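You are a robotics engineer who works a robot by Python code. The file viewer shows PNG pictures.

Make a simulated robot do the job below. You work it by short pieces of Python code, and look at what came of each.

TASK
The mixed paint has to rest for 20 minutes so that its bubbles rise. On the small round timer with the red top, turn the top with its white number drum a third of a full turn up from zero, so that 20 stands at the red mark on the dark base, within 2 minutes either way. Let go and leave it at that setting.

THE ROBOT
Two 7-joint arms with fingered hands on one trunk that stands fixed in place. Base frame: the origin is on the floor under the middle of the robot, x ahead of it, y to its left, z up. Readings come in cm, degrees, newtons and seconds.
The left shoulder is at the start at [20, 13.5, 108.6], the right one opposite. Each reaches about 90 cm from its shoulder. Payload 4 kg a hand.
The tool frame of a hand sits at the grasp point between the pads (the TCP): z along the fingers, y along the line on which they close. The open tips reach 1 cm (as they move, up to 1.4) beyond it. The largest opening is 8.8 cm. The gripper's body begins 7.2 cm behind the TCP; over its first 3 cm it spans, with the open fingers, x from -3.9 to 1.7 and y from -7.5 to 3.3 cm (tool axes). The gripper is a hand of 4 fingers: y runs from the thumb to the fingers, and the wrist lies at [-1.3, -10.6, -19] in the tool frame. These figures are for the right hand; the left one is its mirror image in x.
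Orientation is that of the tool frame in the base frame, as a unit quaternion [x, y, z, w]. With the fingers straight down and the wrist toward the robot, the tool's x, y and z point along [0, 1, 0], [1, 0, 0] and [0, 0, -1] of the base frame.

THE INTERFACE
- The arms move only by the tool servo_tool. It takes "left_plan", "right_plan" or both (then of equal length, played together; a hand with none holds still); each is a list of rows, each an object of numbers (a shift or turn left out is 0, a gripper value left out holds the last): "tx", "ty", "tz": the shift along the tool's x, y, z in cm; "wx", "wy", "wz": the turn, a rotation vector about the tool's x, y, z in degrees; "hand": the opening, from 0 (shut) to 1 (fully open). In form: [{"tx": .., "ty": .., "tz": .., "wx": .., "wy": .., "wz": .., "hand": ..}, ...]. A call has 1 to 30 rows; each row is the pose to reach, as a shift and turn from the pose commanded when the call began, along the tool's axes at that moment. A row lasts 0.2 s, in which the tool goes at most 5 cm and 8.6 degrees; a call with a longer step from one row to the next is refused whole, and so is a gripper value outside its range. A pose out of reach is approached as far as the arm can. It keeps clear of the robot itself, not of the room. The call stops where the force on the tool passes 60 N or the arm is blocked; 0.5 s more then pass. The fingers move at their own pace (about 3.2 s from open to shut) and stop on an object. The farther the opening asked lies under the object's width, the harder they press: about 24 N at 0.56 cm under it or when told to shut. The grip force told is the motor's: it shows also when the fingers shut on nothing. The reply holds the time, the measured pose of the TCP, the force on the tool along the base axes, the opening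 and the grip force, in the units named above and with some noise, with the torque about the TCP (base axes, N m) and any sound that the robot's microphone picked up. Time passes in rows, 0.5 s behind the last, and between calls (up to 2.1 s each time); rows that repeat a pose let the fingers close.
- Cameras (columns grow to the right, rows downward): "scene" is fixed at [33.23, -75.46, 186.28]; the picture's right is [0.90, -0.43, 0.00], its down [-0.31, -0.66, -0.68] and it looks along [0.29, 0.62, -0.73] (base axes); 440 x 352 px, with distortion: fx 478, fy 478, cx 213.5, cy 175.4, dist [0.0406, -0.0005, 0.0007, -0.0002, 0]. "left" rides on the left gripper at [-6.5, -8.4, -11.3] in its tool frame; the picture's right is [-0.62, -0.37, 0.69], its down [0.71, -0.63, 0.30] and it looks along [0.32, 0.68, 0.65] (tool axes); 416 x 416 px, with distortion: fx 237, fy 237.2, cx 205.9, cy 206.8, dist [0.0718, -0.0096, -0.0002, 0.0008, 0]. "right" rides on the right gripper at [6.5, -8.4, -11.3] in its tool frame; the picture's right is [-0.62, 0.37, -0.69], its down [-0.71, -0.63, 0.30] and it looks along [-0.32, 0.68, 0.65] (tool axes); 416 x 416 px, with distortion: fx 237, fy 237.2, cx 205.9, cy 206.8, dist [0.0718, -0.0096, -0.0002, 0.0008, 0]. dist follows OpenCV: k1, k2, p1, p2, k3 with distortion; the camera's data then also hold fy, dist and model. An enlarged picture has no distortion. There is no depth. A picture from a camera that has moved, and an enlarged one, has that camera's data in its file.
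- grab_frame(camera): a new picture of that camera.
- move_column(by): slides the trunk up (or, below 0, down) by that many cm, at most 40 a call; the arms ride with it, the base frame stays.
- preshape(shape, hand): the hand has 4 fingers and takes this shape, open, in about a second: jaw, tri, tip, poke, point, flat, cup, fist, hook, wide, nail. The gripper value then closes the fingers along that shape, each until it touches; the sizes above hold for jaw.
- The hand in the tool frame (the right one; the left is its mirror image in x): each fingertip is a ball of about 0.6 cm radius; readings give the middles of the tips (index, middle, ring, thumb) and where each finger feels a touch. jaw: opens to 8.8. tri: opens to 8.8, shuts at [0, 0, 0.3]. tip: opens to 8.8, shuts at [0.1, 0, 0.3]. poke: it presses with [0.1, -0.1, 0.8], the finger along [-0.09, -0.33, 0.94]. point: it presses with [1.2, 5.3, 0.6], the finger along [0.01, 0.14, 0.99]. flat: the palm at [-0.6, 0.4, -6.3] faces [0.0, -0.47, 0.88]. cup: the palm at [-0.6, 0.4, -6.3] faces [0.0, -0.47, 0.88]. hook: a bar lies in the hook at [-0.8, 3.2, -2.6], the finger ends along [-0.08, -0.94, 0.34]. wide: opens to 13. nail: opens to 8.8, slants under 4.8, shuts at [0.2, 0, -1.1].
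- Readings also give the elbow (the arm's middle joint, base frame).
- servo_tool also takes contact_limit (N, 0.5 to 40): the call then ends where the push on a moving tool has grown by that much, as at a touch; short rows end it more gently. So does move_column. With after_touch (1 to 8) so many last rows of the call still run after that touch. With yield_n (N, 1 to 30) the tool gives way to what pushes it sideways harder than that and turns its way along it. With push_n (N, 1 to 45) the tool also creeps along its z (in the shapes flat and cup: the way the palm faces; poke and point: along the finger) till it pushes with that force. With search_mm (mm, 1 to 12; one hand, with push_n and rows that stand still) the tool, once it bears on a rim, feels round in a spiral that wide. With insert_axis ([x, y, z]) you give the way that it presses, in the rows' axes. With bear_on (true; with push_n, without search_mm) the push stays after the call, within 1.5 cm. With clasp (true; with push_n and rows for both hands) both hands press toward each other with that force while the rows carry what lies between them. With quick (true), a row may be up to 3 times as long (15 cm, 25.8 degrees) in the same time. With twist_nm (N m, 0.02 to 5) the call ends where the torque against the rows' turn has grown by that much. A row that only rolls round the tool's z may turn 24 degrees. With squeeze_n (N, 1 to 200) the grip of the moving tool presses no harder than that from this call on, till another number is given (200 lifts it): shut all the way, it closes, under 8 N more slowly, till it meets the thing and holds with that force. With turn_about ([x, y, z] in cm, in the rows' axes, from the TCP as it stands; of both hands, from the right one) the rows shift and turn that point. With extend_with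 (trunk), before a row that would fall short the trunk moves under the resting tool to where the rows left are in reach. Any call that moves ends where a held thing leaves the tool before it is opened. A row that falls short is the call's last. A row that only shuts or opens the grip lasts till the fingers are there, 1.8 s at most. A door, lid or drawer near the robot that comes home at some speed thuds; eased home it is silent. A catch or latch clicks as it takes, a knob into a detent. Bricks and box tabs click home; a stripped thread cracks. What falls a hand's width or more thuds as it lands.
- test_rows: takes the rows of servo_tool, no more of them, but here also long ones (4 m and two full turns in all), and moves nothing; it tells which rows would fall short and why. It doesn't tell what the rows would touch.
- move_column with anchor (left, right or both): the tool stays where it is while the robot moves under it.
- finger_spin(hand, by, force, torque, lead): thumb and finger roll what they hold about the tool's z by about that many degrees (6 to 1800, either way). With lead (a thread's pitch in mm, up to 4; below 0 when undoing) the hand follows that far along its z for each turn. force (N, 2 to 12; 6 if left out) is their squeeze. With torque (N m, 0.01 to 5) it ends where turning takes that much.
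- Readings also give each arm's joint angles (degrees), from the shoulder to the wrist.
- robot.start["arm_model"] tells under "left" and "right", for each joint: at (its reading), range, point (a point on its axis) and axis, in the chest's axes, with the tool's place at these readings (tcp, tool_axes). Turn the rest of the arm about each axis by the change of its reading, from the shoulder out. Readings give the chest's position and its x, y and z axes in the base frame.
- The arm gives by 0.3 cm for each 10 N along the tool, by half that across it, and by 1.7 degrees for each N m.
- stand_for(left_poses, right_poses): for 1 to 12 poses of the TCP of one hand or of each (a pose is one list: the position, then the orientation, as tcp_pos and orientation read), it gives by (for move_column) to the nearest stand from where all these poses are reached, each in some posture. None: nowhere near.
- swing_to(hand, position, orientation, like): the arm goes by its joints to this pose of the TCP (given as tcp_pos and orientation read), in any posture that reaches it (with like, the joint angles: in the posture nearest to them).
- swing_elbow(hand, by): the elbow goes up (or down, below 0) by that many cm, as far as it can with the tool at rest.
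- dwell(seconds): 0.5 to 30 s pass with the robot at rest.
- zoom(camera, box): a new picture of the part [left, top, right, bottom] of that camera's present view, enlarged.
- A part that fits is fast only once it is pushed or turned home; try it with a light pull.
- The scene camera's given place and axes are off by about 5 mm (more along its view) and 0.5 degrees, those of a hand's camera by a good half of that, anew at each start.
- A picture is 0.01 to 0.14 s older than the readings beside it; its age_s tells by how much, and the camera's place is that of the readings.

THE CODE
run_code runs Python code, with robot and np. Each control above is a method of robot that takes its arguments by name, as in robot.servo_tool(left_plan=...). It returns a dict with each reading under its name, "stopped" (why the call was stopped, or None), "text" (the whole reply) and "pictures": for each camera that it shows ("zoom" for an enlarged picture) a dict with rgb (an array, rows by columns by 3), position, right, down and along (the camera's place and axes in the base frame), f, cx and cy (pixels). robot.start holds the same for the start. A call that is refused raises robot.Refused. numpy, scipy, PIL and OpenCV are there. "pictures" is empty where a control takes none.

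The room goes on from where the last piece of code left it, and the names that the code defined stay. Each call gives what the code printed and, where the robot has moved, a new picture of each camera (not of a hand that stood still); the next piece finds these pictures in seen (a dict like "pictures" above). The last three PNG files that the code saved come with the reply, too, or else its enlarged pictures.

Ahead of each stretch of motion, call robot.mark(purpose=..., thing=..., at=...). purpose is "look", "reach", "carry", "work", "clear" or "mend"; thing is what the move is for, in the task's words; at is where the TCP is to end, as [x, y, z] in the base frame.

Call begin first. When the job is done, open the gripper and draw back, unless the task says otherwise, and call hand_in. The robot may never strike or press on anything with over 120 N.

Request:
begin()

```text
The code runs in /workdir/runs/start0.
time_s: 0.0
left_tcp_pos: [57.23, 20.17, 116.67]
left_orientation: [0.707, 0.707, -0.001, 0.0]
left_ft_force: [-0.2, -0.7, -0.4]
left_moment: [0.01, 0.03, 0.01]
left_grip_width: 8.77
left_grasp_force: 0.0
left_shape: jaw
left_fingertips: [[-0.55, 4.86, 0.16], [0.9, 5.02, 0.27], [2.3, 5.06, -0.01], [0.07, -5.04, 0.02]]
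left_joint angles: [-0.6, -11.3, -14.8, 124.3, 11.7, 31.2, -23.0]
left_elbow: [16.2, 14.67, 144.72]
right_tcp_pos: [52.75, -33.09, 107.43]
right_orientation: [0.708, 0.707, 0.0, -0.001]
right_ft_force: [0.2, 0.2, -0.9]
right_moment: [0.0, 0.02, 0.0]
right_grip_width: 8.77
right_grasp_force: 0.1
right_shape: jaw
right_fingertips: [[0.5, 4.9, 0.21], [-0.98, 4.97, 0.37], [-2.29, 4.97, -0.03], [-0.01, -4.97, 0.14]]
right_joint angles: [48.0, 0.3, 4.6, 131.4, 53.3, 30.9, -86.1]
right_elbow: [22.9, -16.37, 144.76]
trunk travel left (down, up): [-54.1, 22.9]
chest position: [20.16, 0.1, 108.78]
chest axes: [[1.0, -0.0002, -0.0011], [0.0002, 1.0, 0.0001], [0.0011, -0.0001, 1.0]]
at 0 s; pictures: scene, right, left
```

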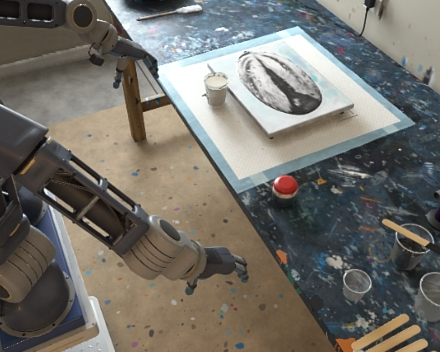

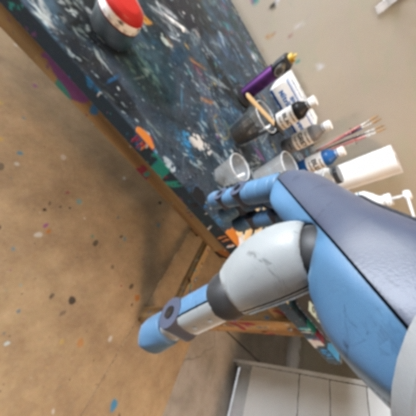

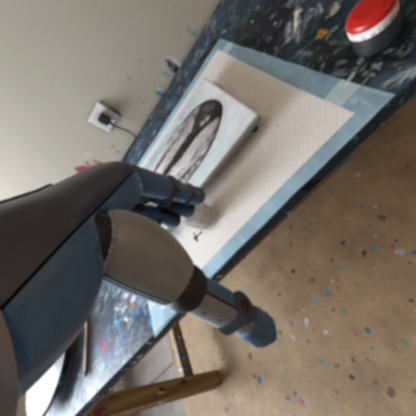

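```python
from PIL import Image
import json
print(robot.start.keys())
for k,v in robot.start['pictures'].items():
    print(k,{a:b for a,b in v.items() if a!='rgb'})
print(robot.start['arm_model'])
z1=robot.zoom(camera='scene',box=[255,160,315,220])
z2=robot.zoom(camera='right',box=[80,0,160,70])
z3=robot.zoom(camera='left',box=[335,0,415,70])
for z in (z1,z2,z3):
    print(z['text']); print({a:b for a,b in z['pictures']['zoom'].items() if a!='rgb'}, z['pictures']['zoom']['rgb'].shape)
```

```text
dict_keys(['stopped', 'text', 'time_s', 'left_tcp_pos', 'left_orientation', 'left_ft_force', 'left_moment', 'left_grip_width', 'left_grasp_force', 'left_shape', 'left_fingertips', 'left_joint angles', 'left_elbow', 'right_tcp_pos', 'right_orientation', 'right_ft_force', 'right_moment', 'right_grip_width', 'right_grasp_force', 'right_shape', 'right_fingertips', 'right_joint angles', 'right_elbow', 'trunk travel left (down, up)', 'chest position', 'chest axes', 'pictures', 'arm_model'])
scene {'position': array([ 33.23, -75.46, 186.28]), 'right': array([ 0.9032, -0.4292,  0.    ]), 'down': array([-0.314 , -0.6607, -0.6819]), 'along': array([ 0.2927,  0.6159, -0.7315]), 'f': 478.0, 'cx': 213.5, 'cy': 175.4, 'fy': 478.0, 'dist': array([ 0.0406, -0.0005,  0.0007, -0.0002,  0.    ]), 'model': 'radial', 'age_s': 0.126}
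right {'position': array([ 44.24, -26.47, 118.76]), 'right': array([ 0.367 , -0.6201,  0.6934]), 'down': array([-0.6312, -0.7136, -0.3039]), 'along': array([ 0.6832, -0.3262, -0.6533]), 'f': 237.0, 'cx': 205.9, 'cy': 206.8, 'fy': 237.2, 'dist': array([ 0.0718, -0.0096, -0.0002,  0.0008,  0.    ]), 'model': 'radial', 'age_s': 0.127}
left {'position': array([ 48.79,  13.6 , 127.98]), 'right': array([-0.3695, -0.6204, -0.6917]), 'down': array([-0.6305,  0.7143, -0.3039]), 'along': array([ 0.6826,  0.3238, -0.6551]), 'f': 237.0, 'cx': 205.9, 'cy': 206.8, 'fy': 237.2, 'dist': array([ 0.0718, -0.0096, -0.0002,  0.0008,  0.    ]), 'model': 'radial', 'age_s': 0.126}
{'left': {'at': [-0.59, -11.28, -14.83, 124.3, 11.73, 31.18, -23.01], 'range': [[-124.0, 124.0], [-84.0, 118.0], [-147.0, 147.0], [2.0, 147.0], [-164.0, 164.0], [-115.0, 115.0], [-172.0, 172.0]], 'point': [[-0.1, 13.51, -15.25], [-0.12, 13.51, -0.25], [-2.24, 13.53, 10.35], [-3.69, 14.5, 35.79], [6.86, 17.08, 35.14], [26.33, 21.48, 26.54], [30.55, 21.48, 20.95]], 'axis': [[-0.0011, 0.0001, 1.0], [0.0103, 0.9999, -0.0001], [0.1967, -0.0021, -0.9805], [-0.241, 0.9692, -0.0504], [-0.8959, -0.2022, 0.3955], [-0.3118, 0.9204, -0.2357], [-0.6027, 0.0002, 0.798]], 'slides': [False, False, False, False, False, False, False], 'tcp': [36.94, 20.21, 7.57], 'tool_axes': [[0.0002, 1.0, -0.0001], [1.0, -0.0002, 0.0011], [0.0011, -0.0001, -1.0]]}, 'right': {'at': [48.0, 0.26, 4.61, 131.37, 53.34, 30.92, -86.07], 'range': [[-124.0, 124.0], [-84.0, 118.0], [-147.0, 147.0], [2.0, 147.0], [-164.0, 164.0], [-115.0, 115.0], [-172.0, 172.0]], 'point': [[-0.1, -13.49, -15.25], [-0.12, -13.49, -0.25], [-0.09, -13.53, 10.56], [2.64, -16.15, 35.78], [9.99, -23.09, 31.76], [21.82, -34.24, 17.33], [26.03, -34.25, 11.75]], 'axis': [[0.0011, -0.0001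, -1.0], [0.7431, 0.6691, 0.0007], [0.0019, -0.0032, 1.0], [0.6869, 0.7268, 0.001], [0.5441, -0.5133, -0.6637], [0.7966, 0.0678, 0.6007], [0.6021, -0.0008, -0.7984]], 'slides': [False, False, False, False, False, False, False], 'tcp': [32.42, -33.0, -1.64], 'tool_axes': [[0.0011, 1.0, -0.0002], [1.0, -0.0011, 0.0004], [0.0004, -0.0002, -1.0]]}}
5.85 times; it has an f, cx and cy of its own
{'position': array([ 33.23, -75.46, 186.28]), 'right': array([ 0.9032, -0.4292,  0.    ]), 'down': array([-0.314 , -0.6607, -0.6819]), 'along': array([ 0.2927,  0.6159, -0.7315]), 'f': 2796.2, 'cx': -197.7, 'cy': 89.9, 'age_s': 0.126} (351, 440, 3)
5.37 times; it has an f, cx and cy of its own
{'position': array([ 44.24, -26.47, 118.76]), 'right': array([ 0.367 , -0.6201,  0.6934]), 'down': array([-0.6312, -0.7136, -0.3039]), 'along': array([ 0.6832, -0.3262, -0.6533]), 'f': 1271.9, 'cx': 651.7, 'cy': 1084.8, 'age_s': 0.127} (416, 416, 3)
5.55 times; it has an f, cx and cy of its own
{'position': array([ 48.79,  13.6 , 127.98]), 'right': array([-0.3695, -0.6204, -0.6917]), 'down': array([-0.6305,  0.7143, -0.3039]), 'along': array([ 0.6826,  0.3238, -0.6551]), 'f': 1315.5, 'cx': -675.1, 'cy': 1105.3, 'age_s': 0.126} (416, 416, 3)
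at 0 s; pictures: 002_zoom.png, 003_zoom.png, 004_zoom.png
```

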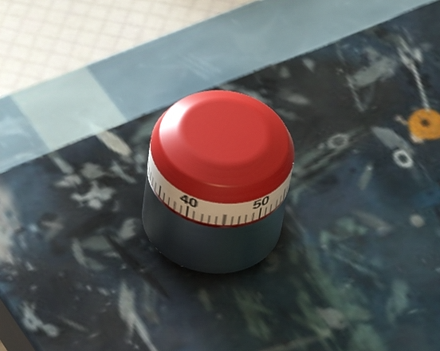

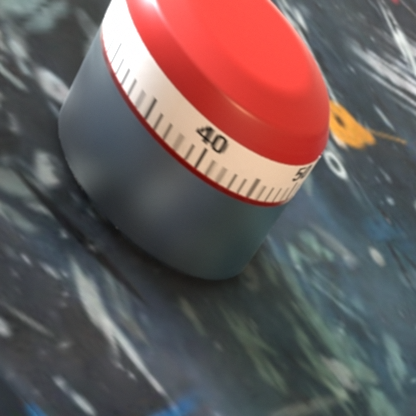

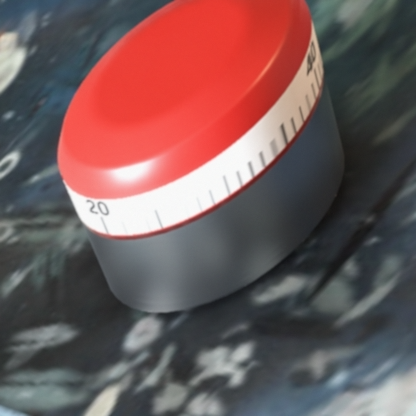

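```python
import cv2
def ray(p,u,v):
    if 'dist' in p and p.get('dist') is not None:
        K=np.array([[p['f'],0,p['cx']],[0,p.get('fy',p['f']),p['cy']],[0,0,1]])
        x,y=cv2.undistortPoints(np.array([[[u,v]]],float),K,np.array(p['dist']))[0,0]
    else:
        x,y=(u-p['cx'])/p['f'],(v-p['cy'])/p['f']
    d=p['right']*x+p['down']*y+p['along']
    return np.array(p['position']),d/np.linalg.norm(d)
def proj(p,P):
    P=np.atleast_2d(P)-p['position']
    c=np.stack([P@p['right'],P@p['down'],P@p['along']],1)
    if 'dist' in p and p.get('dist') is not None:
        K=np.array([[p['f'],0,p['cx']],[0,p.get('fy',p['f']),p['cy']],[0,0,1]])
        return cv2.projectPoints(c,np.zeros(3),np.zeros(3),K,np.array(p['dist']))[0][:,0]
    return np.stack([c[:,0]/c[:,2]*p['f']+p['cx'],c[:,1]/c[:,2]*p['f']+p['cy']],1)
def tri(rs):
    A=np.zeros((3,3));b=np.zeros(3)
    for o,d in rs:
        M=np.eye(3)-np.outer(d,d);A+=M;b+=M@o
    X=np.linalg.solve(A,b)
    return X,[np.linalg.norm((np.eye(3)-np.outer(d,d))@(X-o)) for o,d in rs]
Z1,Z2,Z3=[z['pictures']['zoom'] for z in (z1,z2,z3)]
print(tri([ray(Z1,222,131),ray(Z2,243,45),ray(Z3,170,75)]))
for i,Z in enumerate((Z1,Z2,Z3)):
    Image.fromarray(Z['rgb']).resize((Z['rgb'].shape[1]*5//2,Z['rgb'].shape[0]*5//2),Image.LANCZOS).save(f'a{i}.png')
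```

```text
(array([84.15737008, -9.8355027 , 95.93263822]), [np.float64(0.6159583977292094), np.float64(0.3301299435883442), np.float64(0.4078103866598941)])
at 0 s; pictures: a0.png, a1.png, a2.png
```

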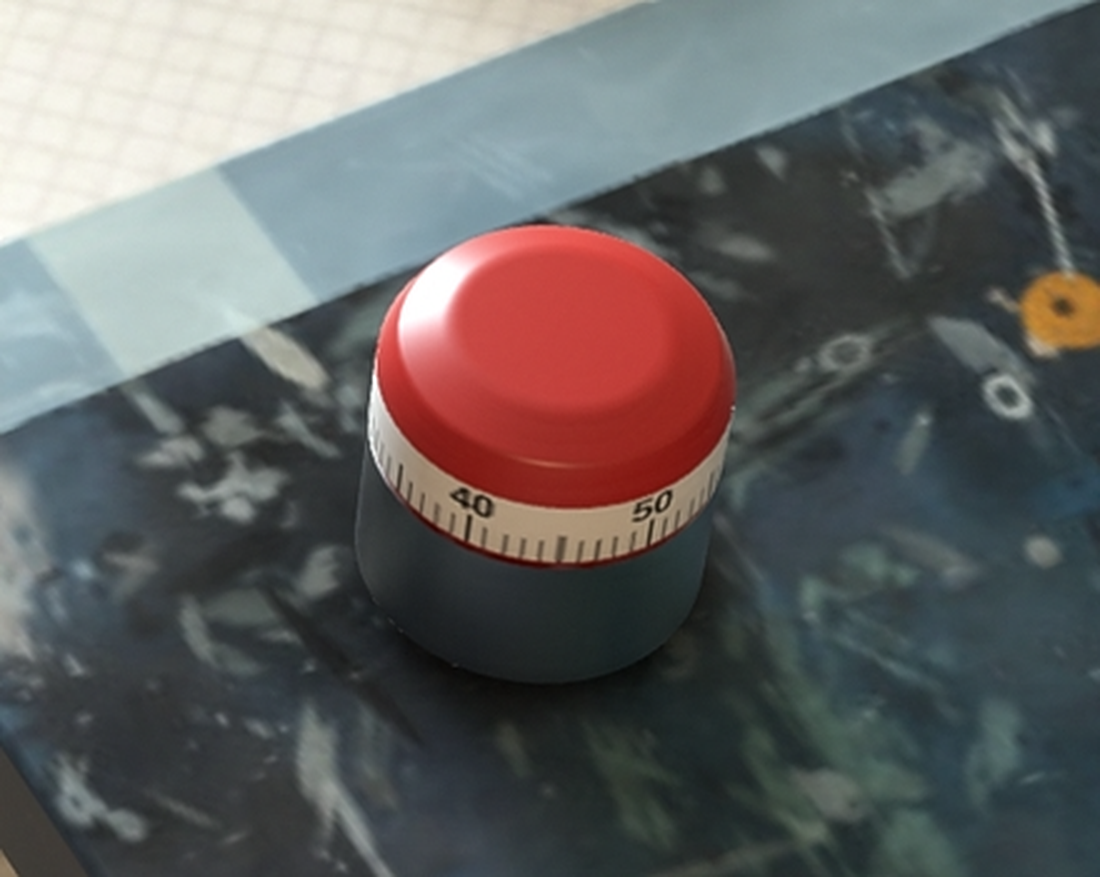

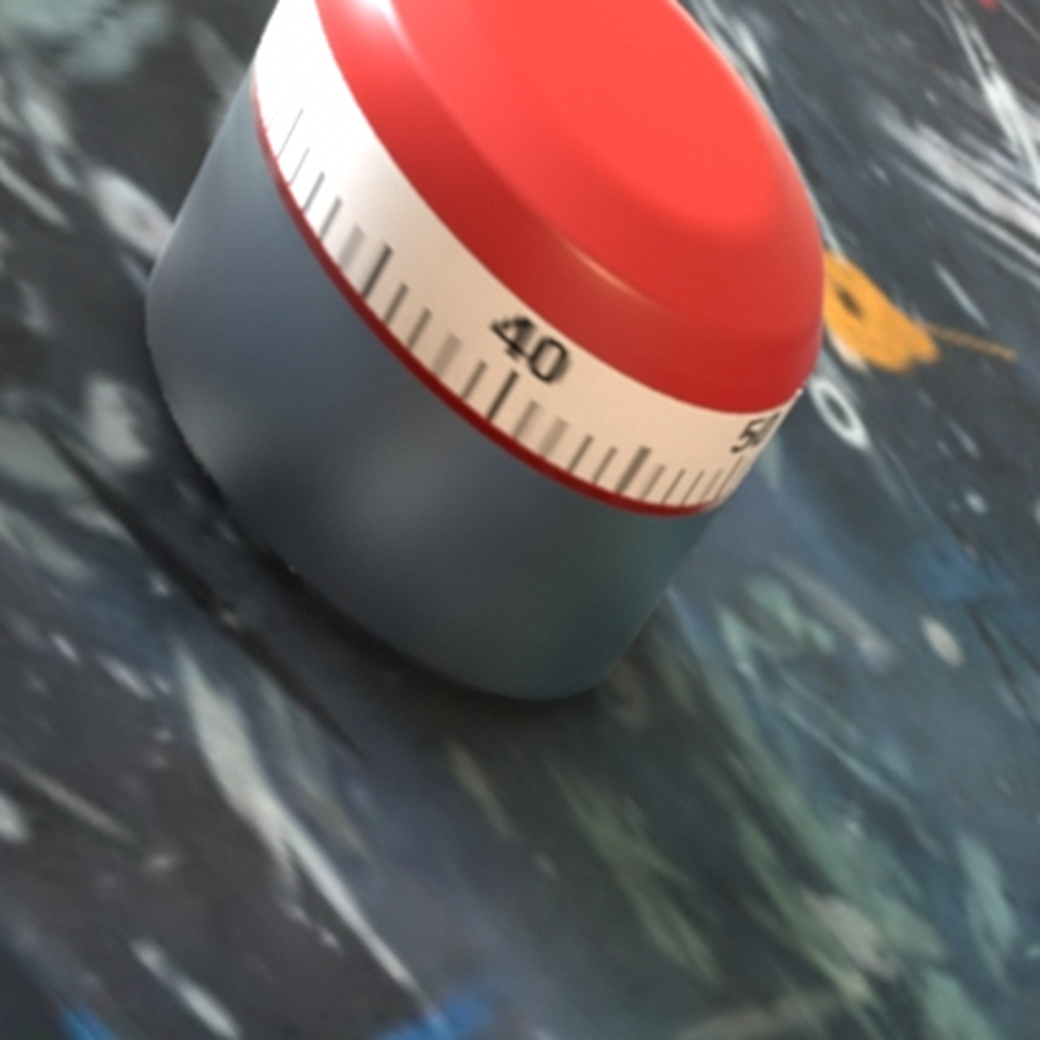

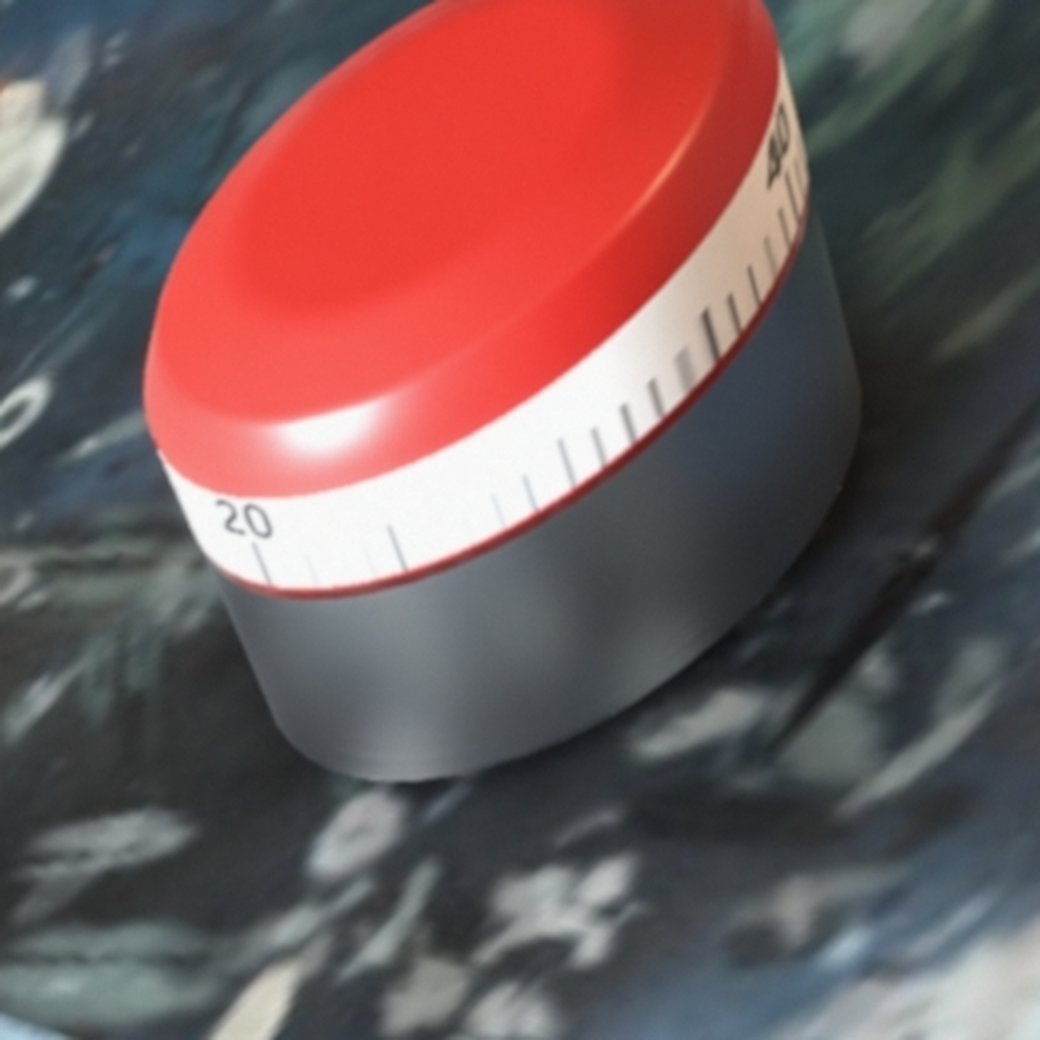

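```python
from scipy.optimize import least_squares
from scipy.spatial.transform import Rotation as Rot
def s(pts): return (np.array(pts,float)+0.5)/2.5-0.5
obs=[dict(p=Z1,ticks={35:(402,492),40:(469,543),45:(561,563),50:(651,546)},
          top=[(376,378),(395,430),(430,468),(480,494),(540,507),(600,503),(660,484),(700,459),(725,430)],
          bot=[(362,570),(390,622),(455,666),(540,684),(620,668),(680,620),(703,570)],
          low=[(372,447),(435,526),(515,558),(610,559),(690,519)],
          tab={'or':(1063,306),'ring':(1008,397),'streak':(418,742),'ring2':(846,353)}),
     dict(p=Z2,ticks={35:(362,298),40:(491,420),45:(621,491)},
          top=[(317,3),(345,80),(400,172),(470,255),(550,325),(630,380),(700,408),(760,411),(797,393)],
          bot=[(147,320),(170,415),(225,502),(293,570),(380,640),(470,687),(540,699),(590,690)],
          low=[(254,85),(290,195),(425,365),(560,465),(680,507),(725,497)],
          tab={'or':(848,300),'ring':(838,412),'streak':(362,755)}),
     dict(p=Z3,ticks={20:(268,585),25:(406,571),30:(577,487),35:(718,360),40:(799,222)},
          top=[(162,455),(200,486),(270,497),(350,482),(450,445),(550,385),(650,300),(730,195),(775,100)],
          bot=[(290,738),(340,772),(410,783),(500,770),(600,728),(700,655),(780,575),(838,488),(860,410)],
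          low=[(225,568),(330,588),(490,535),(650,428),(765,295)],
          tab={'streak':(762,755),'ring':(-20,-20)})]
obs[2]['tab']={'streak':(762,755),'ring2':(15,412)}
def adj(p,c):
    q=dict(p);R=Rot.from_rotvec(np.radians(c[3:6])).as_matrix()
    q['position']=p['position']+c[:3]
    for k in('right','down','along'): q[k]=R@p[k]
    return q
th=np.radians(np.arange(0,360,0.5))
def circ(cx,cy,z,r): return np.stack([cx+r*np.cos(th),cy+r*np.sin(th),np.full_like(th,z)],1)
def cd(p,C,pts):
    uv=proj(p,C);out=[]
    for q in pts:
        d=np.linalg.norm(uv-q,axis=1);i=d.argmin();t=uv[(i+1)%len(uv)]-uv[i-1];t/=np.linalg.norm(t)
        e=q-uv[i];out.append(t[0]*e[1]-t[1]*e[0])
    return out
names=['or','ring','streak','ring2']
def res(x):
    cx,cy,z0,h1,h2,r,rb,a0=x[:8];out=[]
    for i,o in enumerate(obs):
        c=x[8+6*i:14+6*i];p=adj(o['p'],c)
        sg=[.5,.3,.3][i]
        out+=list(c/sg)
        for m,uv in o['ticks'].items():
            a=np.radians(a0+6*m)
            out+=list(proj(p,[cx+r*np.cos(a),cy+r*np.sin(a),z0+h1])[0]-s(uv))
        out+=cd(p,circ(cx,cy,z0+h2,r),s(o['top']))
        out+=cd(p,circ(cx,cy,z0+h1,r),s(o['low']))
        out+=list(np.array(cd(p,circ(cx,cy,z0+0.15,rb),s(o['bot'])))/2)
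        for n,uv in o['tab'].items():
            j=names.index(n)
            out+=list((proj(p,[x[26+2*j],x[27+2*j],z0])[0]-s(uv))/3)
    return np.array(out)
x0=np.r_[84,-9.8,90,3,4.2,3.3,3.2,-30,np.zeros(18),90,-14,88,-14,78,-12,88,-11]
f=least_squares(res,x0,loss='soft_l1')
np.set_printoptions(precision=2,suppress=True,linewidth=150)
print(f.x[:8]);print(f.x[8:26].reshape(3,6));print(f.x[26:]);print(f.fun)
print(np.sqrt(np.diag(np.linalg.inv(f.jac.T@f.jac)))[:8])
```

```text
[ 83.71  -9.81  90.24   3.53   4.96   3.11   3.05 -27.04]
[[-0.04  0.   -0.03  0.31  0.71 -0.31]
 [ 0.01 -0.02  0.06  0.06  0.09 -0.08]
 [ 0.    0.02 -0.04 -0.03  0.08  0.24]]
[ 95.76  -8.89  93.57 -10.35  81.67 -10.91  91.51  -8.54]
[ -0.08   0.    -0.06   0.62   1.41  -0.62  -1.66   0.42  -0.36   0.21  -0.28  -0.1   -0.91  -0.36  -0.25   0.73   1.46   0.87  -0.03  -1.64  -2.22
  -1.23   0.15   0.15   0.09  -0.02   0.48   0.31  -0.23   0.1   -0.05  -0.02  -0.32  -0.55   0.63  -0.29  -0.5   -0.25  -0.37   5.82 -13.77   1.36
   1.67   0.04  -0.08   0.18   0.2    0.31  -0.28   0.41   0.32  -0.14   0.67  -0.69   0.99  -1.06  -0.48   0.44   0.75   0.2    0.86   0.4   -0.53
  -0.26   0.86   1.02  -0.18  -0.67   0.84   1.12  -0.43   0.16   0.13  -0.76  -0.57  -0.23  -0.39   0.48   0.19   0.26   0.18   0.19  -1.24 -21.73
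   0.01   0.08  -0.14  -0.08   0.26   0.79   0.91   0.07   0.45  -0.54  -2.07   0.51  -0.05  -0.16  -0.11  -0.37  -0.5   -0.13  -0.07  -0.65   0.3
   0.42   0.14  -1.64  -0.49  -0.42   0.69  -0.32  -0.04  -0.03  -0.46  -0.39   0.3    1.1    1.13  -0.02  -0.33   0.04   0.98   1.12 -33.4    0.19
  17.84]
[0.44 0.29 0.44 0.06 0.07 0.03 0.04 0.36]
at 0 s; pictures: none, as the robot has not moved
```

```python
za=robot.zoom(camera='scene',box=[200,100,440,352])
zb=robot.zoom(camera='scene',box=[130,0,440,250])
Image.fromarray(za['pictures']['zoom']['rgb']).resize((1100,880),Image.LANCZOS).save('a0.png')
Image.fromarray(zb['pictures']['zoom']['rgb']).resize((1100,880),Image.LANCZOS).save('a1.png')
```

```text
at 0 s; pictures: a0.png, a1.png
```

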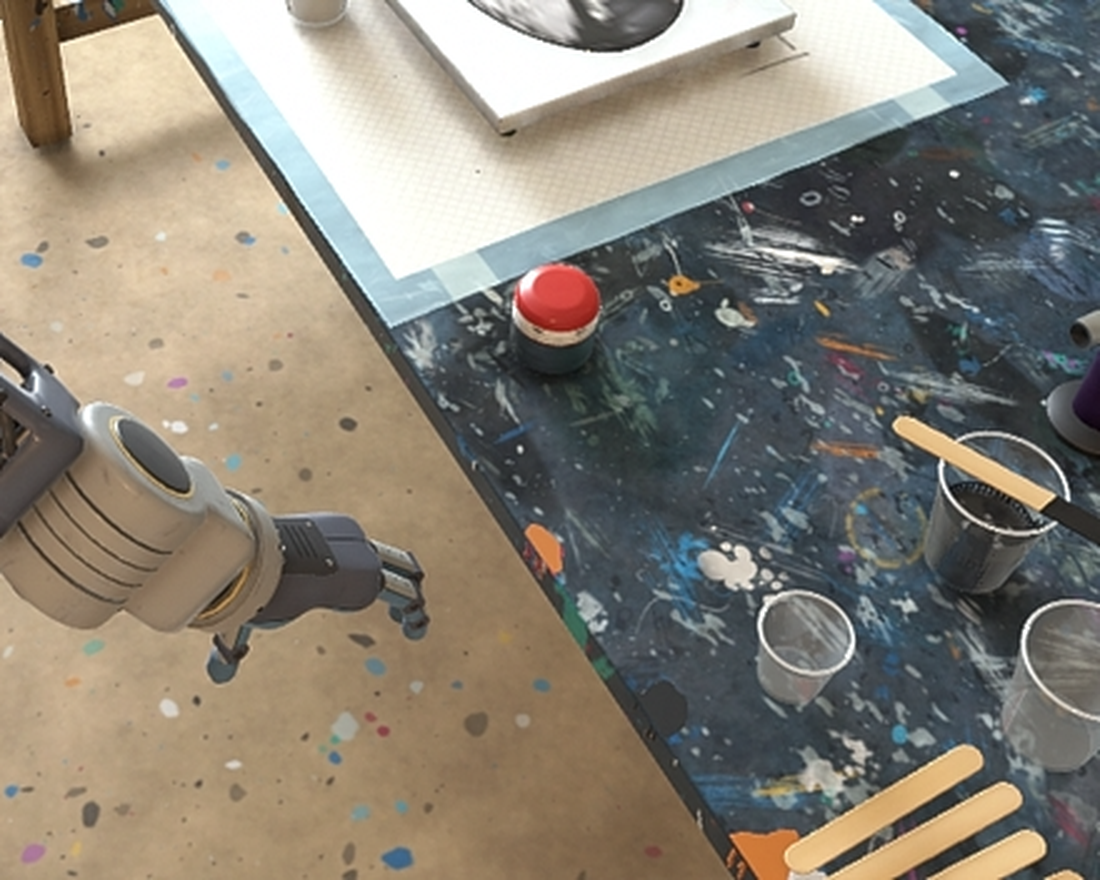

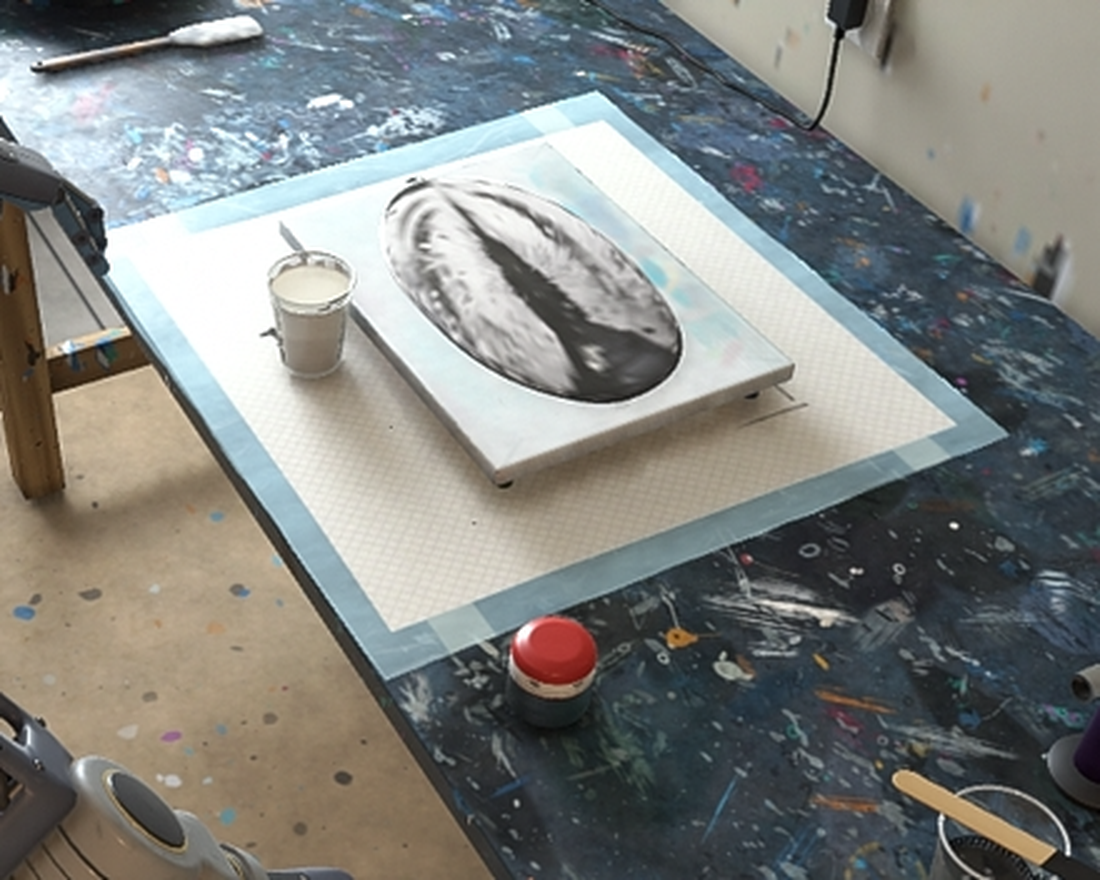

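```python
for o in obs:
    o['tab']={k:v for k,v in o['tab'].items() if k in('or','ring')}
obs[2]['tab']={'ring':(15,412)}
f=least_squares(res,f.x,loss='soft_l1');print(f.x[:8]);print(f.x[8:26].reshape(3,6));print(np.abs(f.fun).max())
X0=f.x.copy()
st=robot.start
AM=st['arm_model']['right'];chest=np.array(st['chest position'])
def fk(q,AM=AM,chest=chest):
    R=np.eye(3);t=np.zeros(3);pts=[]
    for i in range(7):
        a=np.array(AM['axis'][i]);p=np.array(AM['point'][i]);pts.append(R@p+t+chest)
        Ri=Rot.from_rotvec(a/np.linalg.norm(a)*np.radians(q[i]-AM['at'][i])).as_matrix()
        t=R@(p-Ri@p)+t;R=R@Ri
    return R@np.array(AM['tcp'])+t+chest,R@np.array(AM['tool_axes']).T,np.array(pts)
Rd=np.array([[0,1,0],[1,0,0],[0,0,-1.]])
def Ryaw(psi): return Rot.from_euler('z',psi,degrees=True).as_matrix()@Rd
lo,hi=np.array(AM['range']).T
def ik(P,R,q0):
    def r(q):
        p,Rq,_=fk(q);return np.r_[p-P,np.degrees(Rot.from_matrix(Rq@R.T).as_rotvec())*.5,(q-q0)*0.002]
    g=least_squares(r,np.clip(q0,lo+3.1,hi-3.1),bounds=(lo+3,hi-3));return g.x,np.linalg.norm(g.fun[:6])
def rows(P0,R0,poses,hand=None):
    out=[]
    for i,(P,R) in enumerate(poses):
        t=R0.T@(np.array(P)-P0);w=np.degrees(Rot.from_matrix(R0.T@R).as_rotvec())
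        d=dict(tx=t[0],ty=t[1],tz=t[2],wx=w[0],wy=w[1],wz=w[2]);d={k:float(v) for k,v in d.items()}
        if hand is not None: d['hand']=float(hand[i] if np.ndim(hand) else hand)
        out.append(d)
    return out
P0=np.array(st['right_tcp_pos']);R0=Rot.from_quat(st['right_orientation']).as_matrix()
G=np.array([X0[0],X0[1],X0[2]+5.0])
q=np.array(st['right_joint angles'])
for u in np.linspace(0,1,8): q,e=ik(P0+(G-P0)*u,Ryaw(40*u),q)
for psi in range(40,-121,-20):
    q,e=ik(G,Ryaw(psi),q);print(psi,q,round(e,2),fk(q)[2][3])
for p0 in (60,40,25):
    poses=[(G+[0,0,8],Ryaw(p0)),(G,Ryaw(p0))]+[(G,Ryaw(p0-a)) for a in range(15,136,15)]
    print(p0,robot.test_rows(right_plan=rows(P0,R0,poses))['text'])
```

```text
[ 83.63  -9.84  90.36   3.52   4.94   3.11   3.05 -27.12]
[[ 0.05 -0.07 -0.08  0.35  0.72 -0.24]
 [ 0.03 -0.02  0.1   0.04  0.07 -0.07]
 [-0.05  0.04 -0.07 -0.03 -0.07  0.1 ]]
2.2696927105444513
40 [  9.53  46.87   8.55  80.51  38.65  31.49 -74.75] 0.0 [ 48.52 -17.62 130.53]
20 [  0.81  43.26  -0.81  87.28  43.19  19.4  -58.58] 0.0 [ 47.41 -13.83 132.27]
0 [-16.09  43.55 -20.52  90.09  45.6   14.91 -35.39] 0.0 [ 46.65  -7.05 132.3 ]
-20 [-34.4   51.15 -44.95  88.76  44.92  20.63  -5.92] 0.0 [ 46.01   1.24 129.13]
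-40 [-43.67  62.21 -62.15  83.38  42.1   33.81  23.26] 0.0 [ 45.93   6.82 123.83]
-60 [-44.79  70.95 -71.55  74.2   38.85  50.62  48.41] 0.0 [ 46.95   8.4  119.21]
-80 [-40.73  76.48 -76.04  61.25  36.73  69.22  70.13] 0.0 [ 49.09   6.9  116.11]
-100 [-32.26  80.03 -77.24  43.07  36.9   89.32  91.11] 0.0 [ 52.1    2.59 113.99]
-120 [-16.85  83.49 -73.78  12.52  40.55 111.74 117.48] 0.75 [ 55.45  -6.37 111.63]
60 every row is in reach
right fingertips at the last pose, as now bent (base frame): [[85.2, -14.4, 95.1], [83.8, -14.8, 95.0], [82.5, -15.2, 95.3], [82.1, -4.9, 95.2]]
40 every row is in reach
right fingertips at the last pose, as now bent (base frame): [[83.5, -14.7, 95.1], [82.1, -14.7, 95.0], [80.7, -14.6, 95.3], [83.9, -4.8, 95.2]]
25 every row is in reach
right fingertips at the last pose, as now bent (base frame): [[82.2, -14.6, 95.1], [80.9, -14.2, 95.0], [79.5, -13.7, 95.3], [85.1, -5.1, 95.2]]
at 0 s; pictures: scene
```

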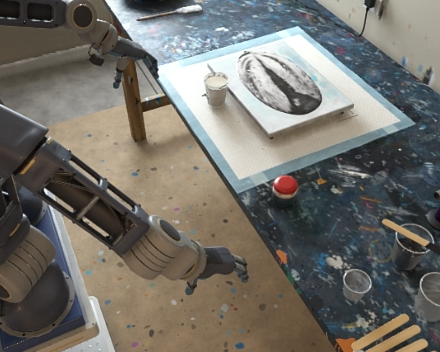

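```python
from scipy.optimize import minimize
camt=np.array([6.5,-8.4,-11.3]);Rc=np.array([[-0.62,0.37,-0.69],[-0.71,-0.63,0.30],[-0.32,0.68,0.65]])
am=np.radians(X0[7]);nm=np.array([np.cos(am),np.sin(am),0]);M=np.array([X0[0],X0[1],X0[2]+3.5])+3.1*nm
tips=np.array([[.5,4.9,.2],[-2.3,5,0],[0,-5,.1],[0,0,0]])
def look(P,R):
    c=P+R@camt;d=M-c;dc=Rc@(R.T@d)
    return np.degrees(np.arccos(-d@nm/np.linalg.norm(d))),dc[0]/dc[2],dc[1]/dc[2],dc[2],c
def sol(psi1,ang):
    q=np.array([-40,76,-76,61,36,69,70.]);q,_=ik(G,Ryaw(psi1),q);R1=Ryaw(psi1)
    def cost(qq):
        P,R,_=fk(qq);return (np.sum((P-G)**2)+(0.4*np.degrees(Rot.from_matrix(R@R1.T).magnitude()))**2+1e-3*np.sum((qq-q)**2))/100
    def con(qq):
        P,R,_=fk(qq);a,u,v,w,c=look(P,R);T=P+tips@R.T
        return np.r_[(ang-a)/10,0.72-abs(u),0.72-abs(v),w-3,(T[:,2].min()-(X0[2]+6.7+7))/5,(qq[3]-25)/10]
    g=minimize(cost,q,constraints=dict(type='ineq',fun=con),bounds=list(zip(lo+6,hi-6)),method='SLSQP',options=dict(maxiter=400))
    P,R,_=fk(g.x);print(psi1,ang,g.success,P,np.degrees(Rot.from_matrix(R@R1.T).as_rotvec()),g.x,np.array(look(P,R)[:4]),look(P,R)[4]);return P,R
for psi1 in(-80,-95):
    for ang in (70,62,55): sol(psi1,ang)
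```

```text
-80 70 True [ 88.02 -21.55 105.12] [ 10.77  -3.   -12.92] [-10.68  71.82 -73.36  25.    42.07  91.02  78.16] [70.   -0.56  0.72 18.95] [ 94.05 -15.7  118.16]
-80 62 True [ 93.18 -15.2  108.93] [ 79.98 -11.45 -32.33] [  5.43  69.57 -46.12  25.    84.91  89.62  95.92] [62.    0.25 -0.01 29.7 ] [ 94.67 -26.8  119.11]
-80 55 True [ 95.27 -10.77 108.83] [103.85  -9.68 -30.13] [  7.75  74.26 -30.07  25.    95.03  85.18  91.74] [55.    0.62 -0.19 22.03] [ 96.16 -25.39 113.9 ]
-95 70 True [ 86.95 -21.11 104.98] [ 8.16 -4.97 -6.51] [-11.9   72.51 -75.19  25.    41.05  95.    86.44] [70.   -0.53  0.72 18.88] [ 93.85 -15.84 117.82]
-95 62 True [ 93.91 -15.85 108.89] [ 74.08 -23.81 -23.49] [  5.16  68.85 -44.85  25.    80.9   86.88  99.74] [62.    0.26  0.01 30.1 ] [ 94.75 -27.16 119.47]
-95 55 True [ 93.32  -9.99 108.75] [ 99.8  -11.75 -31.99] [  6.41  74.04 -36.3   25.    98.33  93.2  105.62] [55.    0.46 -0.4  21.22] [ 95.49 -24.84 112.66]
at 0 s; pictures: none, as the robot has not moved
```

```python
PS0=28
def ease(n): return 0.5-0.5*np.cos(np.pi*np.arange(1,n+1)/n)
def slerp(Ra,Rb,u): return Rot.from_rotvec(Rot.from_matrix(Rb@Ra.T).as_rotvec()*u).as_matrix()@Ra
Pa=np.array([X0[0],X0[1],101.5]);Ra=Ryaw(PS0)
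robot.mark(purpose='reach',thing='red top of the timer',at=[float(X0[0]),float(X0[1]),95.7])
r=robot.preshape(shape='tri',hand='right');print(r['text'])
poses=[]
for u in ease(15):
    P=P0+(Pa-P0)*u;P[2]=P0[2]+(Pa[2]-P0[2])*u**3
    poses.append((P,slerp(R0,Ra,u)))
r=robot.servo_tool(right_plan=rows(P0,R0,poses,1.0));print(r['text'])
Pc,Rcmd=Pa.copy(),Ra.copy()
```

```text
time_s: 0.9
left_tcp_pos: [57.24, 20.14, 116.67]
left_orientation: [0.707, 0.707, -0.001, 0.0]
left_ft_force: [-0.7, -0.6, 0.2]
left_moment: [0.02, -0.02, -0.01]
left_grip_width: 8.77
left_grasp_force: 0.0
left_shape: jaw
left_fingertips: [[-0.55, 4.86, 0.16], [0.9, 5.02, 0.27], [2.3, 5.06, -0.01], [0.07, -5.04, 0.02]]
left_joint angles: [-0.6, -11.3, -14.7, 124.3, 11.6, 31.3, -22.9]
left_elbow: [16.2, 14.67, 144.72]
right_tcp_pos: [52.77, -33.05, 107.4]
right_orientation: [0.708, 0.707, -0.001, -0.001]
right_ft_force: [-1.1, 0.6, 1.2]
right_moment: [0.0, -0.01, 0.01]
right_grip_width: 8.62
right_grasp_force: 0.1
right_shape: tri
right_fingertips: [[0.68, 4.9, 0.13], [-0.65, 4.94, 0.32], [-2.14, -0.58, -4.43], [-0.01, -4.97, 0.14]]
right_joint angles: [48.0, 0.3, 4.6, 131.4, 53.3, 30.8, -86.0]
right_elbow: [22.9, -16.37, 144.76]
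trunk travel left (down, up): [-54.1, 22.9]
chest position: [20.16, 0.1, 108.78]
chest axes: [[1.0, 0.0, -0.0011], [0.0, 1.0, 0.0001], [0.0011, -0.0001, 1.0]]
time_s: 4.9
left_tcp_pos: [57.24, 20.16, 116.67]
left_orientation: [0.707, 0.707, -0.001, 0.0]
left_ft_force: [0.5, -0.3, 0.4]
left_moment: [-0.02, 0.02, 0.0]
left_grip_width: 8.77
left_grasp_force: 0.0
left_shape: jaw
left_fingertips: [[-0.55, 4.86, 0.16], [0.9, 5.02, 0.27], [2.3, 5.06, -0.01], [0.07, -5.04, 0.02]]
left_joint angles: [-0.6, -11.3, -14.7, 124.3, 11.6, 31.3, -22.9]
left_elbow: [16.32, 14.49, 144.53]
right_tcp_pos: [83.39, -9.68, 101.41]
right_orientation: [0.515, 0.857, -0.001, -0.001]
right_ft_force: [-0.3, 0.4, 0.6]
right_moment: [-0.02, -0.01, 0.02]
right_grip_width: 8.62
right_grasp_force: 0.0
right_shape: tri
right_fingertips: [[0.68, 4.9, 0.13], [-0.65, 4.94, 0.32], [-2.08, -0.66, -4.61], [-0.01, -4.97, 0.14]]
right_joint angles: [8.6, 39.4, 9.8, 83.4, 25.6, 27.5, -50.4]
right_elbow: [45.58, -16.63, 134.16]
right joints allow a turn about the tool's z of: [130.0, -70.0]
trunk travel left (down, up): [-54.1, 22.9]
chest position: [20.19, 0.11, 108.77]
chest axes: [[1.0, 0.0, -0.0014], [0.0, 1.0, 0.0], [0.0014, 0.0, 1.0]]
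at 5 s; pictures: scene, right
```

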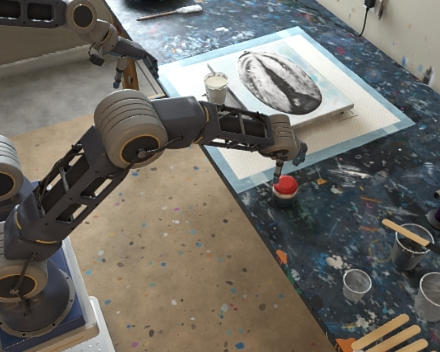

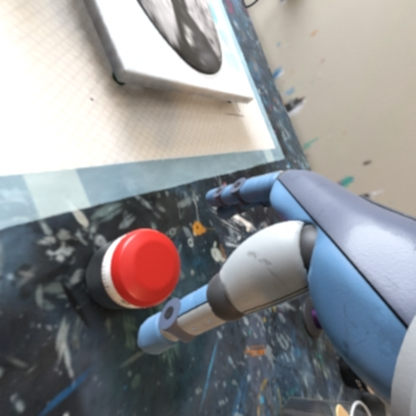

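```python
def big(Z,name,k=2.5,model=None,c=None):
    im=np.array(Image.fromarray(Z['rgb']).resize((int(Z['rgb'].shape[1]*k),int(Z['rgb'].shape[0]*k)),Image.LANCZOS))
    if model is not None:
        p=Z if c is None else adj(Z,c)
        cx,cy,z0,h1,h2,r_,rb,a0=model[:8]
        for C in (circ(cx,cy,z0+h1,r_),circ(cx,cy,z0+h2,r_),circ(cx,cy,z0+.15,rb)):
            for uv in proj(p,C[::8]): cv2.circle(im,tuple(int(round(t)) for t in (uv+.5)*k-.5),1,(0,255,0),-1)
    Image.fromarray(im).save(name)
z4=robot.zoom(camera='right',box=[75,210,191,326]);Z4=z4['pictures']['zoom']
z5=robot.zoom(camera='scene',box=[245,130,325,215]);Z5=z5['pictures']['zoom']
print({a:b for a,b in Z4.items() if a!='rgb'}); print({a:b for a,b in seen['right'].items() if a!='rgb'}); print(z4.keys())
big(Z4,'a0.png');big(Z4,'a1.png',model=X0);big(Z5,'a2.png',model=X0,c=X0[8:14])
```

```text
{'position': array([ 72.84,  -7.84, 112.67]), 'right': array([ 0.62, -0.37,  0.69]), 'down': array([-0.22, -0.93, -0.3 ]), 'along': array([ 0.75,  0.03, -0.66]), 'f': 865.6, 'cx': 469.3, 'cy': -11.8, 'age_s': 0.115}
{'position': array([ 72.84,  -7.84, 112.67]), 'right': array([ 0.62, -0.37,  0.69]), 'down': array([-0.22, -0.93, -0.3 ]), 'along': array([ 0.75,  0.03, -0.66]), 'f': 237.0, 'cx': 205.9, 'cy': 206.8, 'fy': 237.2, 'dist': array([ 0.07, -0.01, -0.  ,  0.  ,  0.  ]), 'model': 'radial', 'age_s': 0.115}
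dict_keys(['stopped', 'text', '3.65 times; it has an f, cx and cy of its own', 'pictures'])
at 5 s; pictures: a0.png, a1.png, a2.png
```

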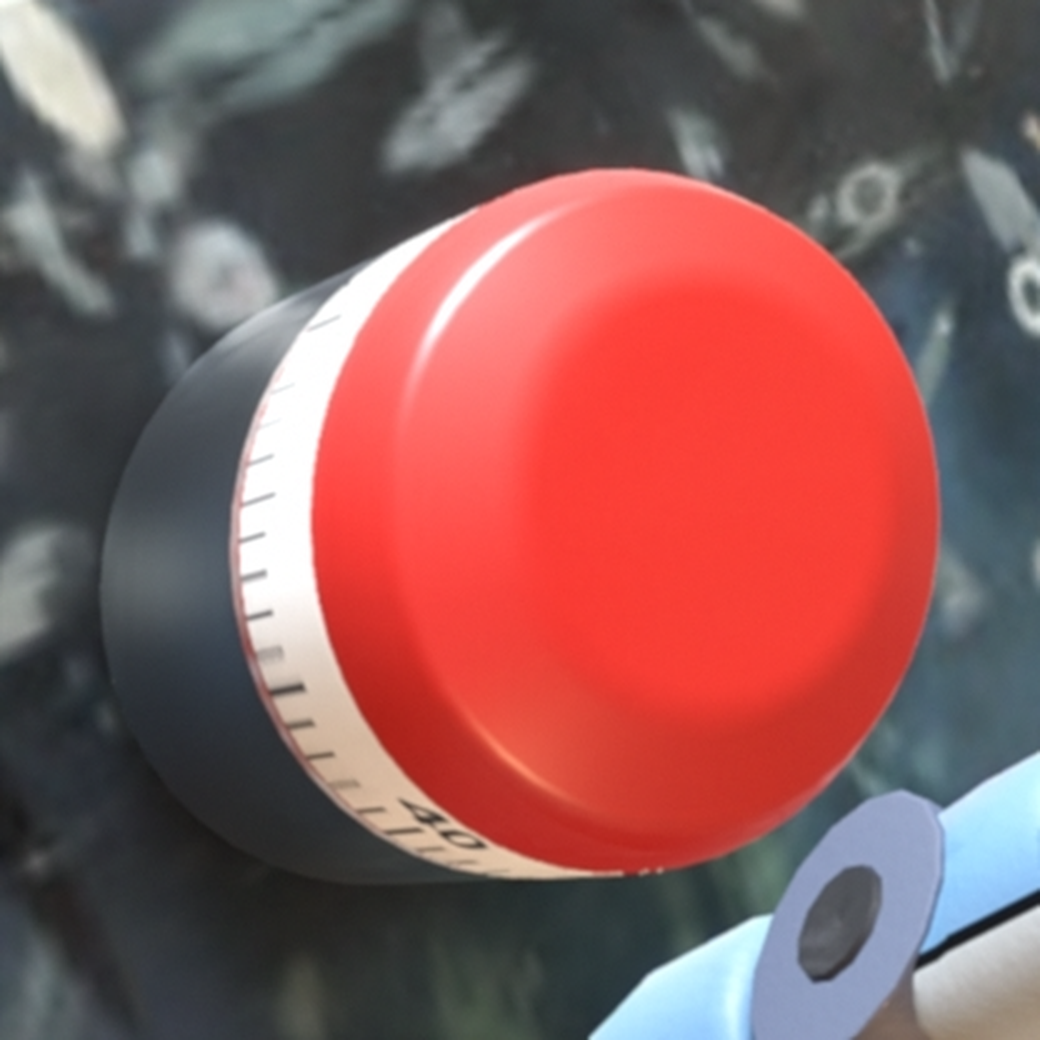

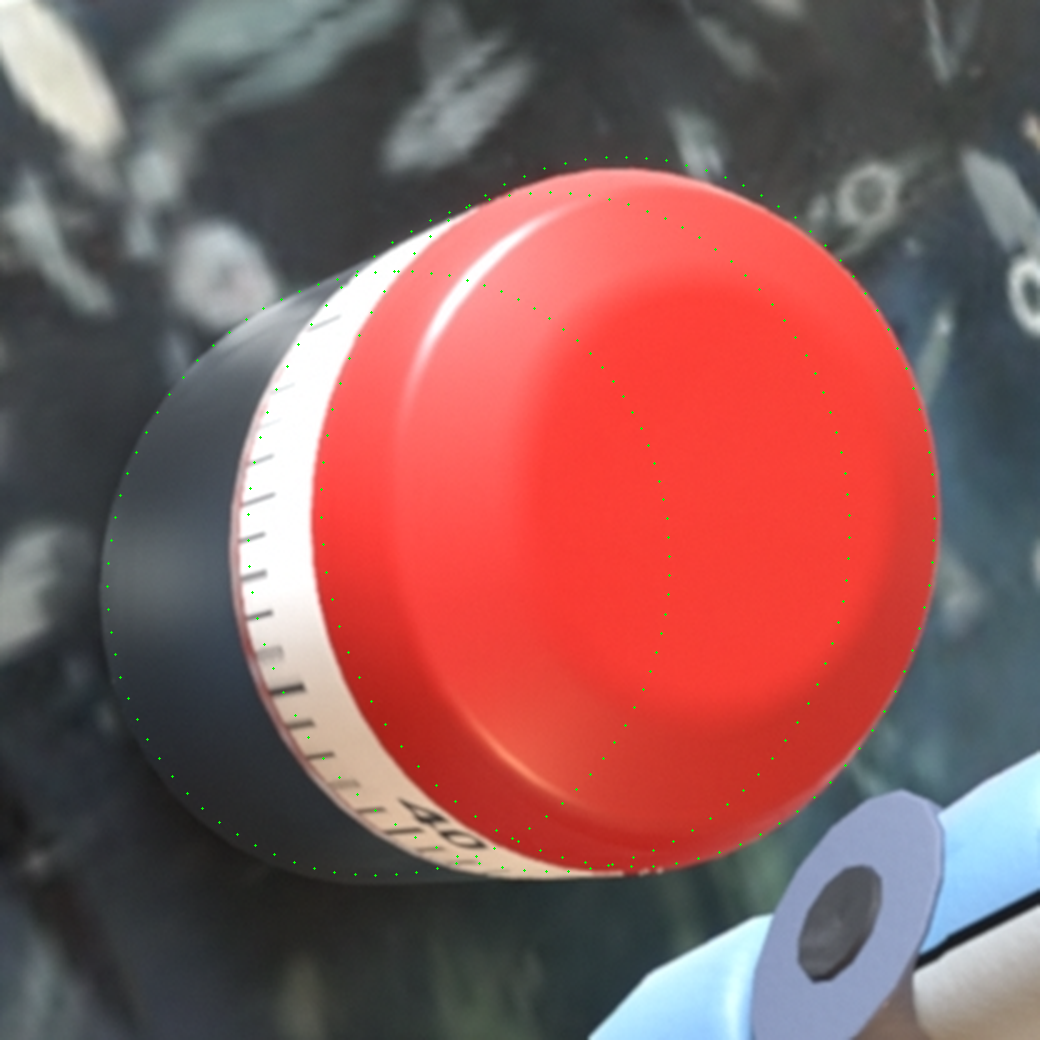

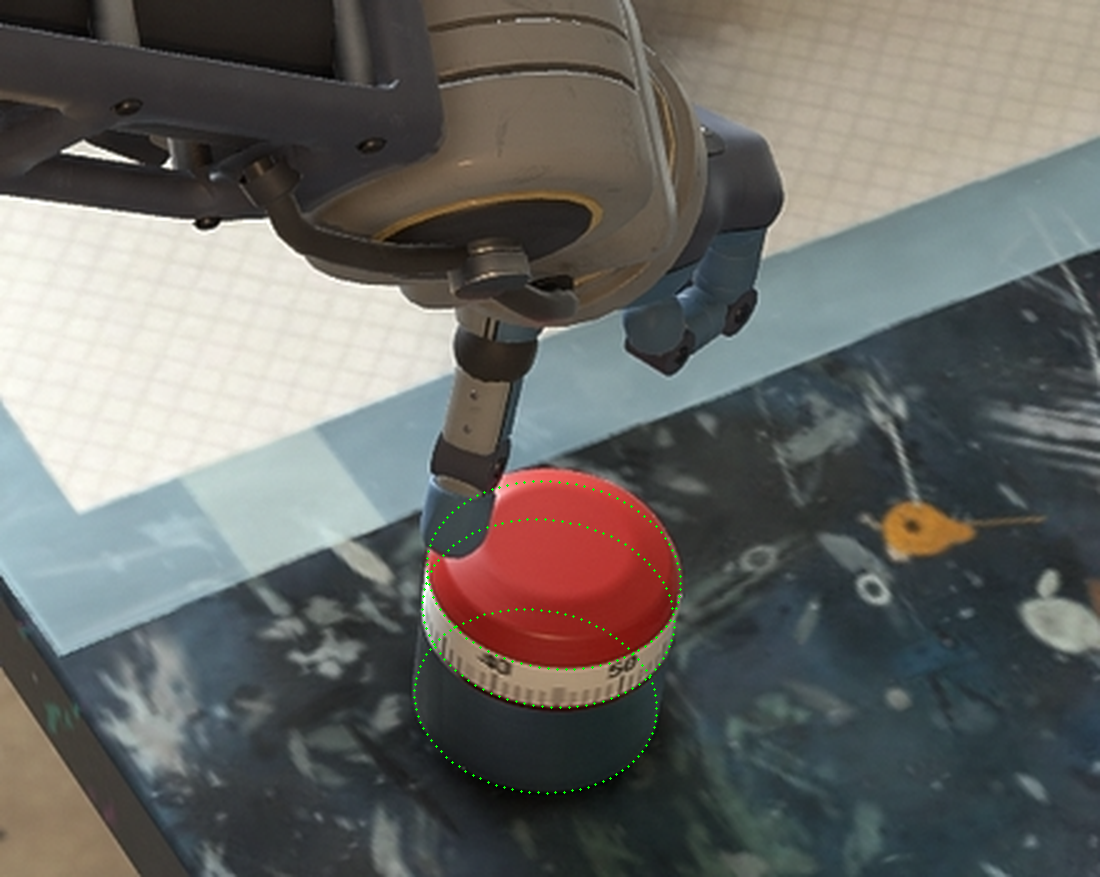

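```python
Pm=np.array(r['right_tcp_pos']);Rm=Rot.from_quat(r['right_orientation']).as_matrix()
print(Rm.T@(Z4['position']-Pm), R0.T@(Z2['position']-P0))
T=Pm+np.array(r['right_fingertips'])@Rm.T
def tipsim(Z,name,c=None,k=2.5,T=T):
    im=np.array(Image.fromarray(Z['rgb']).resize((int(Z['rgb'].shape[1]*k),int(Z['rgb'].shape[0]*k)),Image.LANCZOS))
    p=Z if c is None else adj(Z,c)
    for t in T:
        d=t-p['position'];d/=np.linalg.norm(d);a=np.cross(d,[0,0,1.]);a/=np.linalg.norm(a);b=np.cross(d,a)
        C=np.vstack([t,t+0.6*(np.outer(np.cos(th[::15]),a)+np.outer(np.sin(th[::15]),b))])
        for uv in proj(p,C): cv2.circle(im,tuple(int(round(t)) for t in (uv+.5)*k-.5),2,(255,255,0),-1)
    Image.fromarray(im).save(name)
Z6=robot.zoom(camera='right',box=[125,285,205,365])['pictures']['zoom']
Z7=robot.zoom(camera='right',box=[195,160,275,240])['pictures']['zoom']
tipsim(Z6,'a0.png');tipsim(Z7,'a1.png');tipsim(Z5,'a2.png',c=X0[8:14])
```

```text
[  6.58  -8.48 -11.23] [  6.62  -8.54 -11.31]
at 5 s; pictures: a0.png, a1.png, a2.png
```

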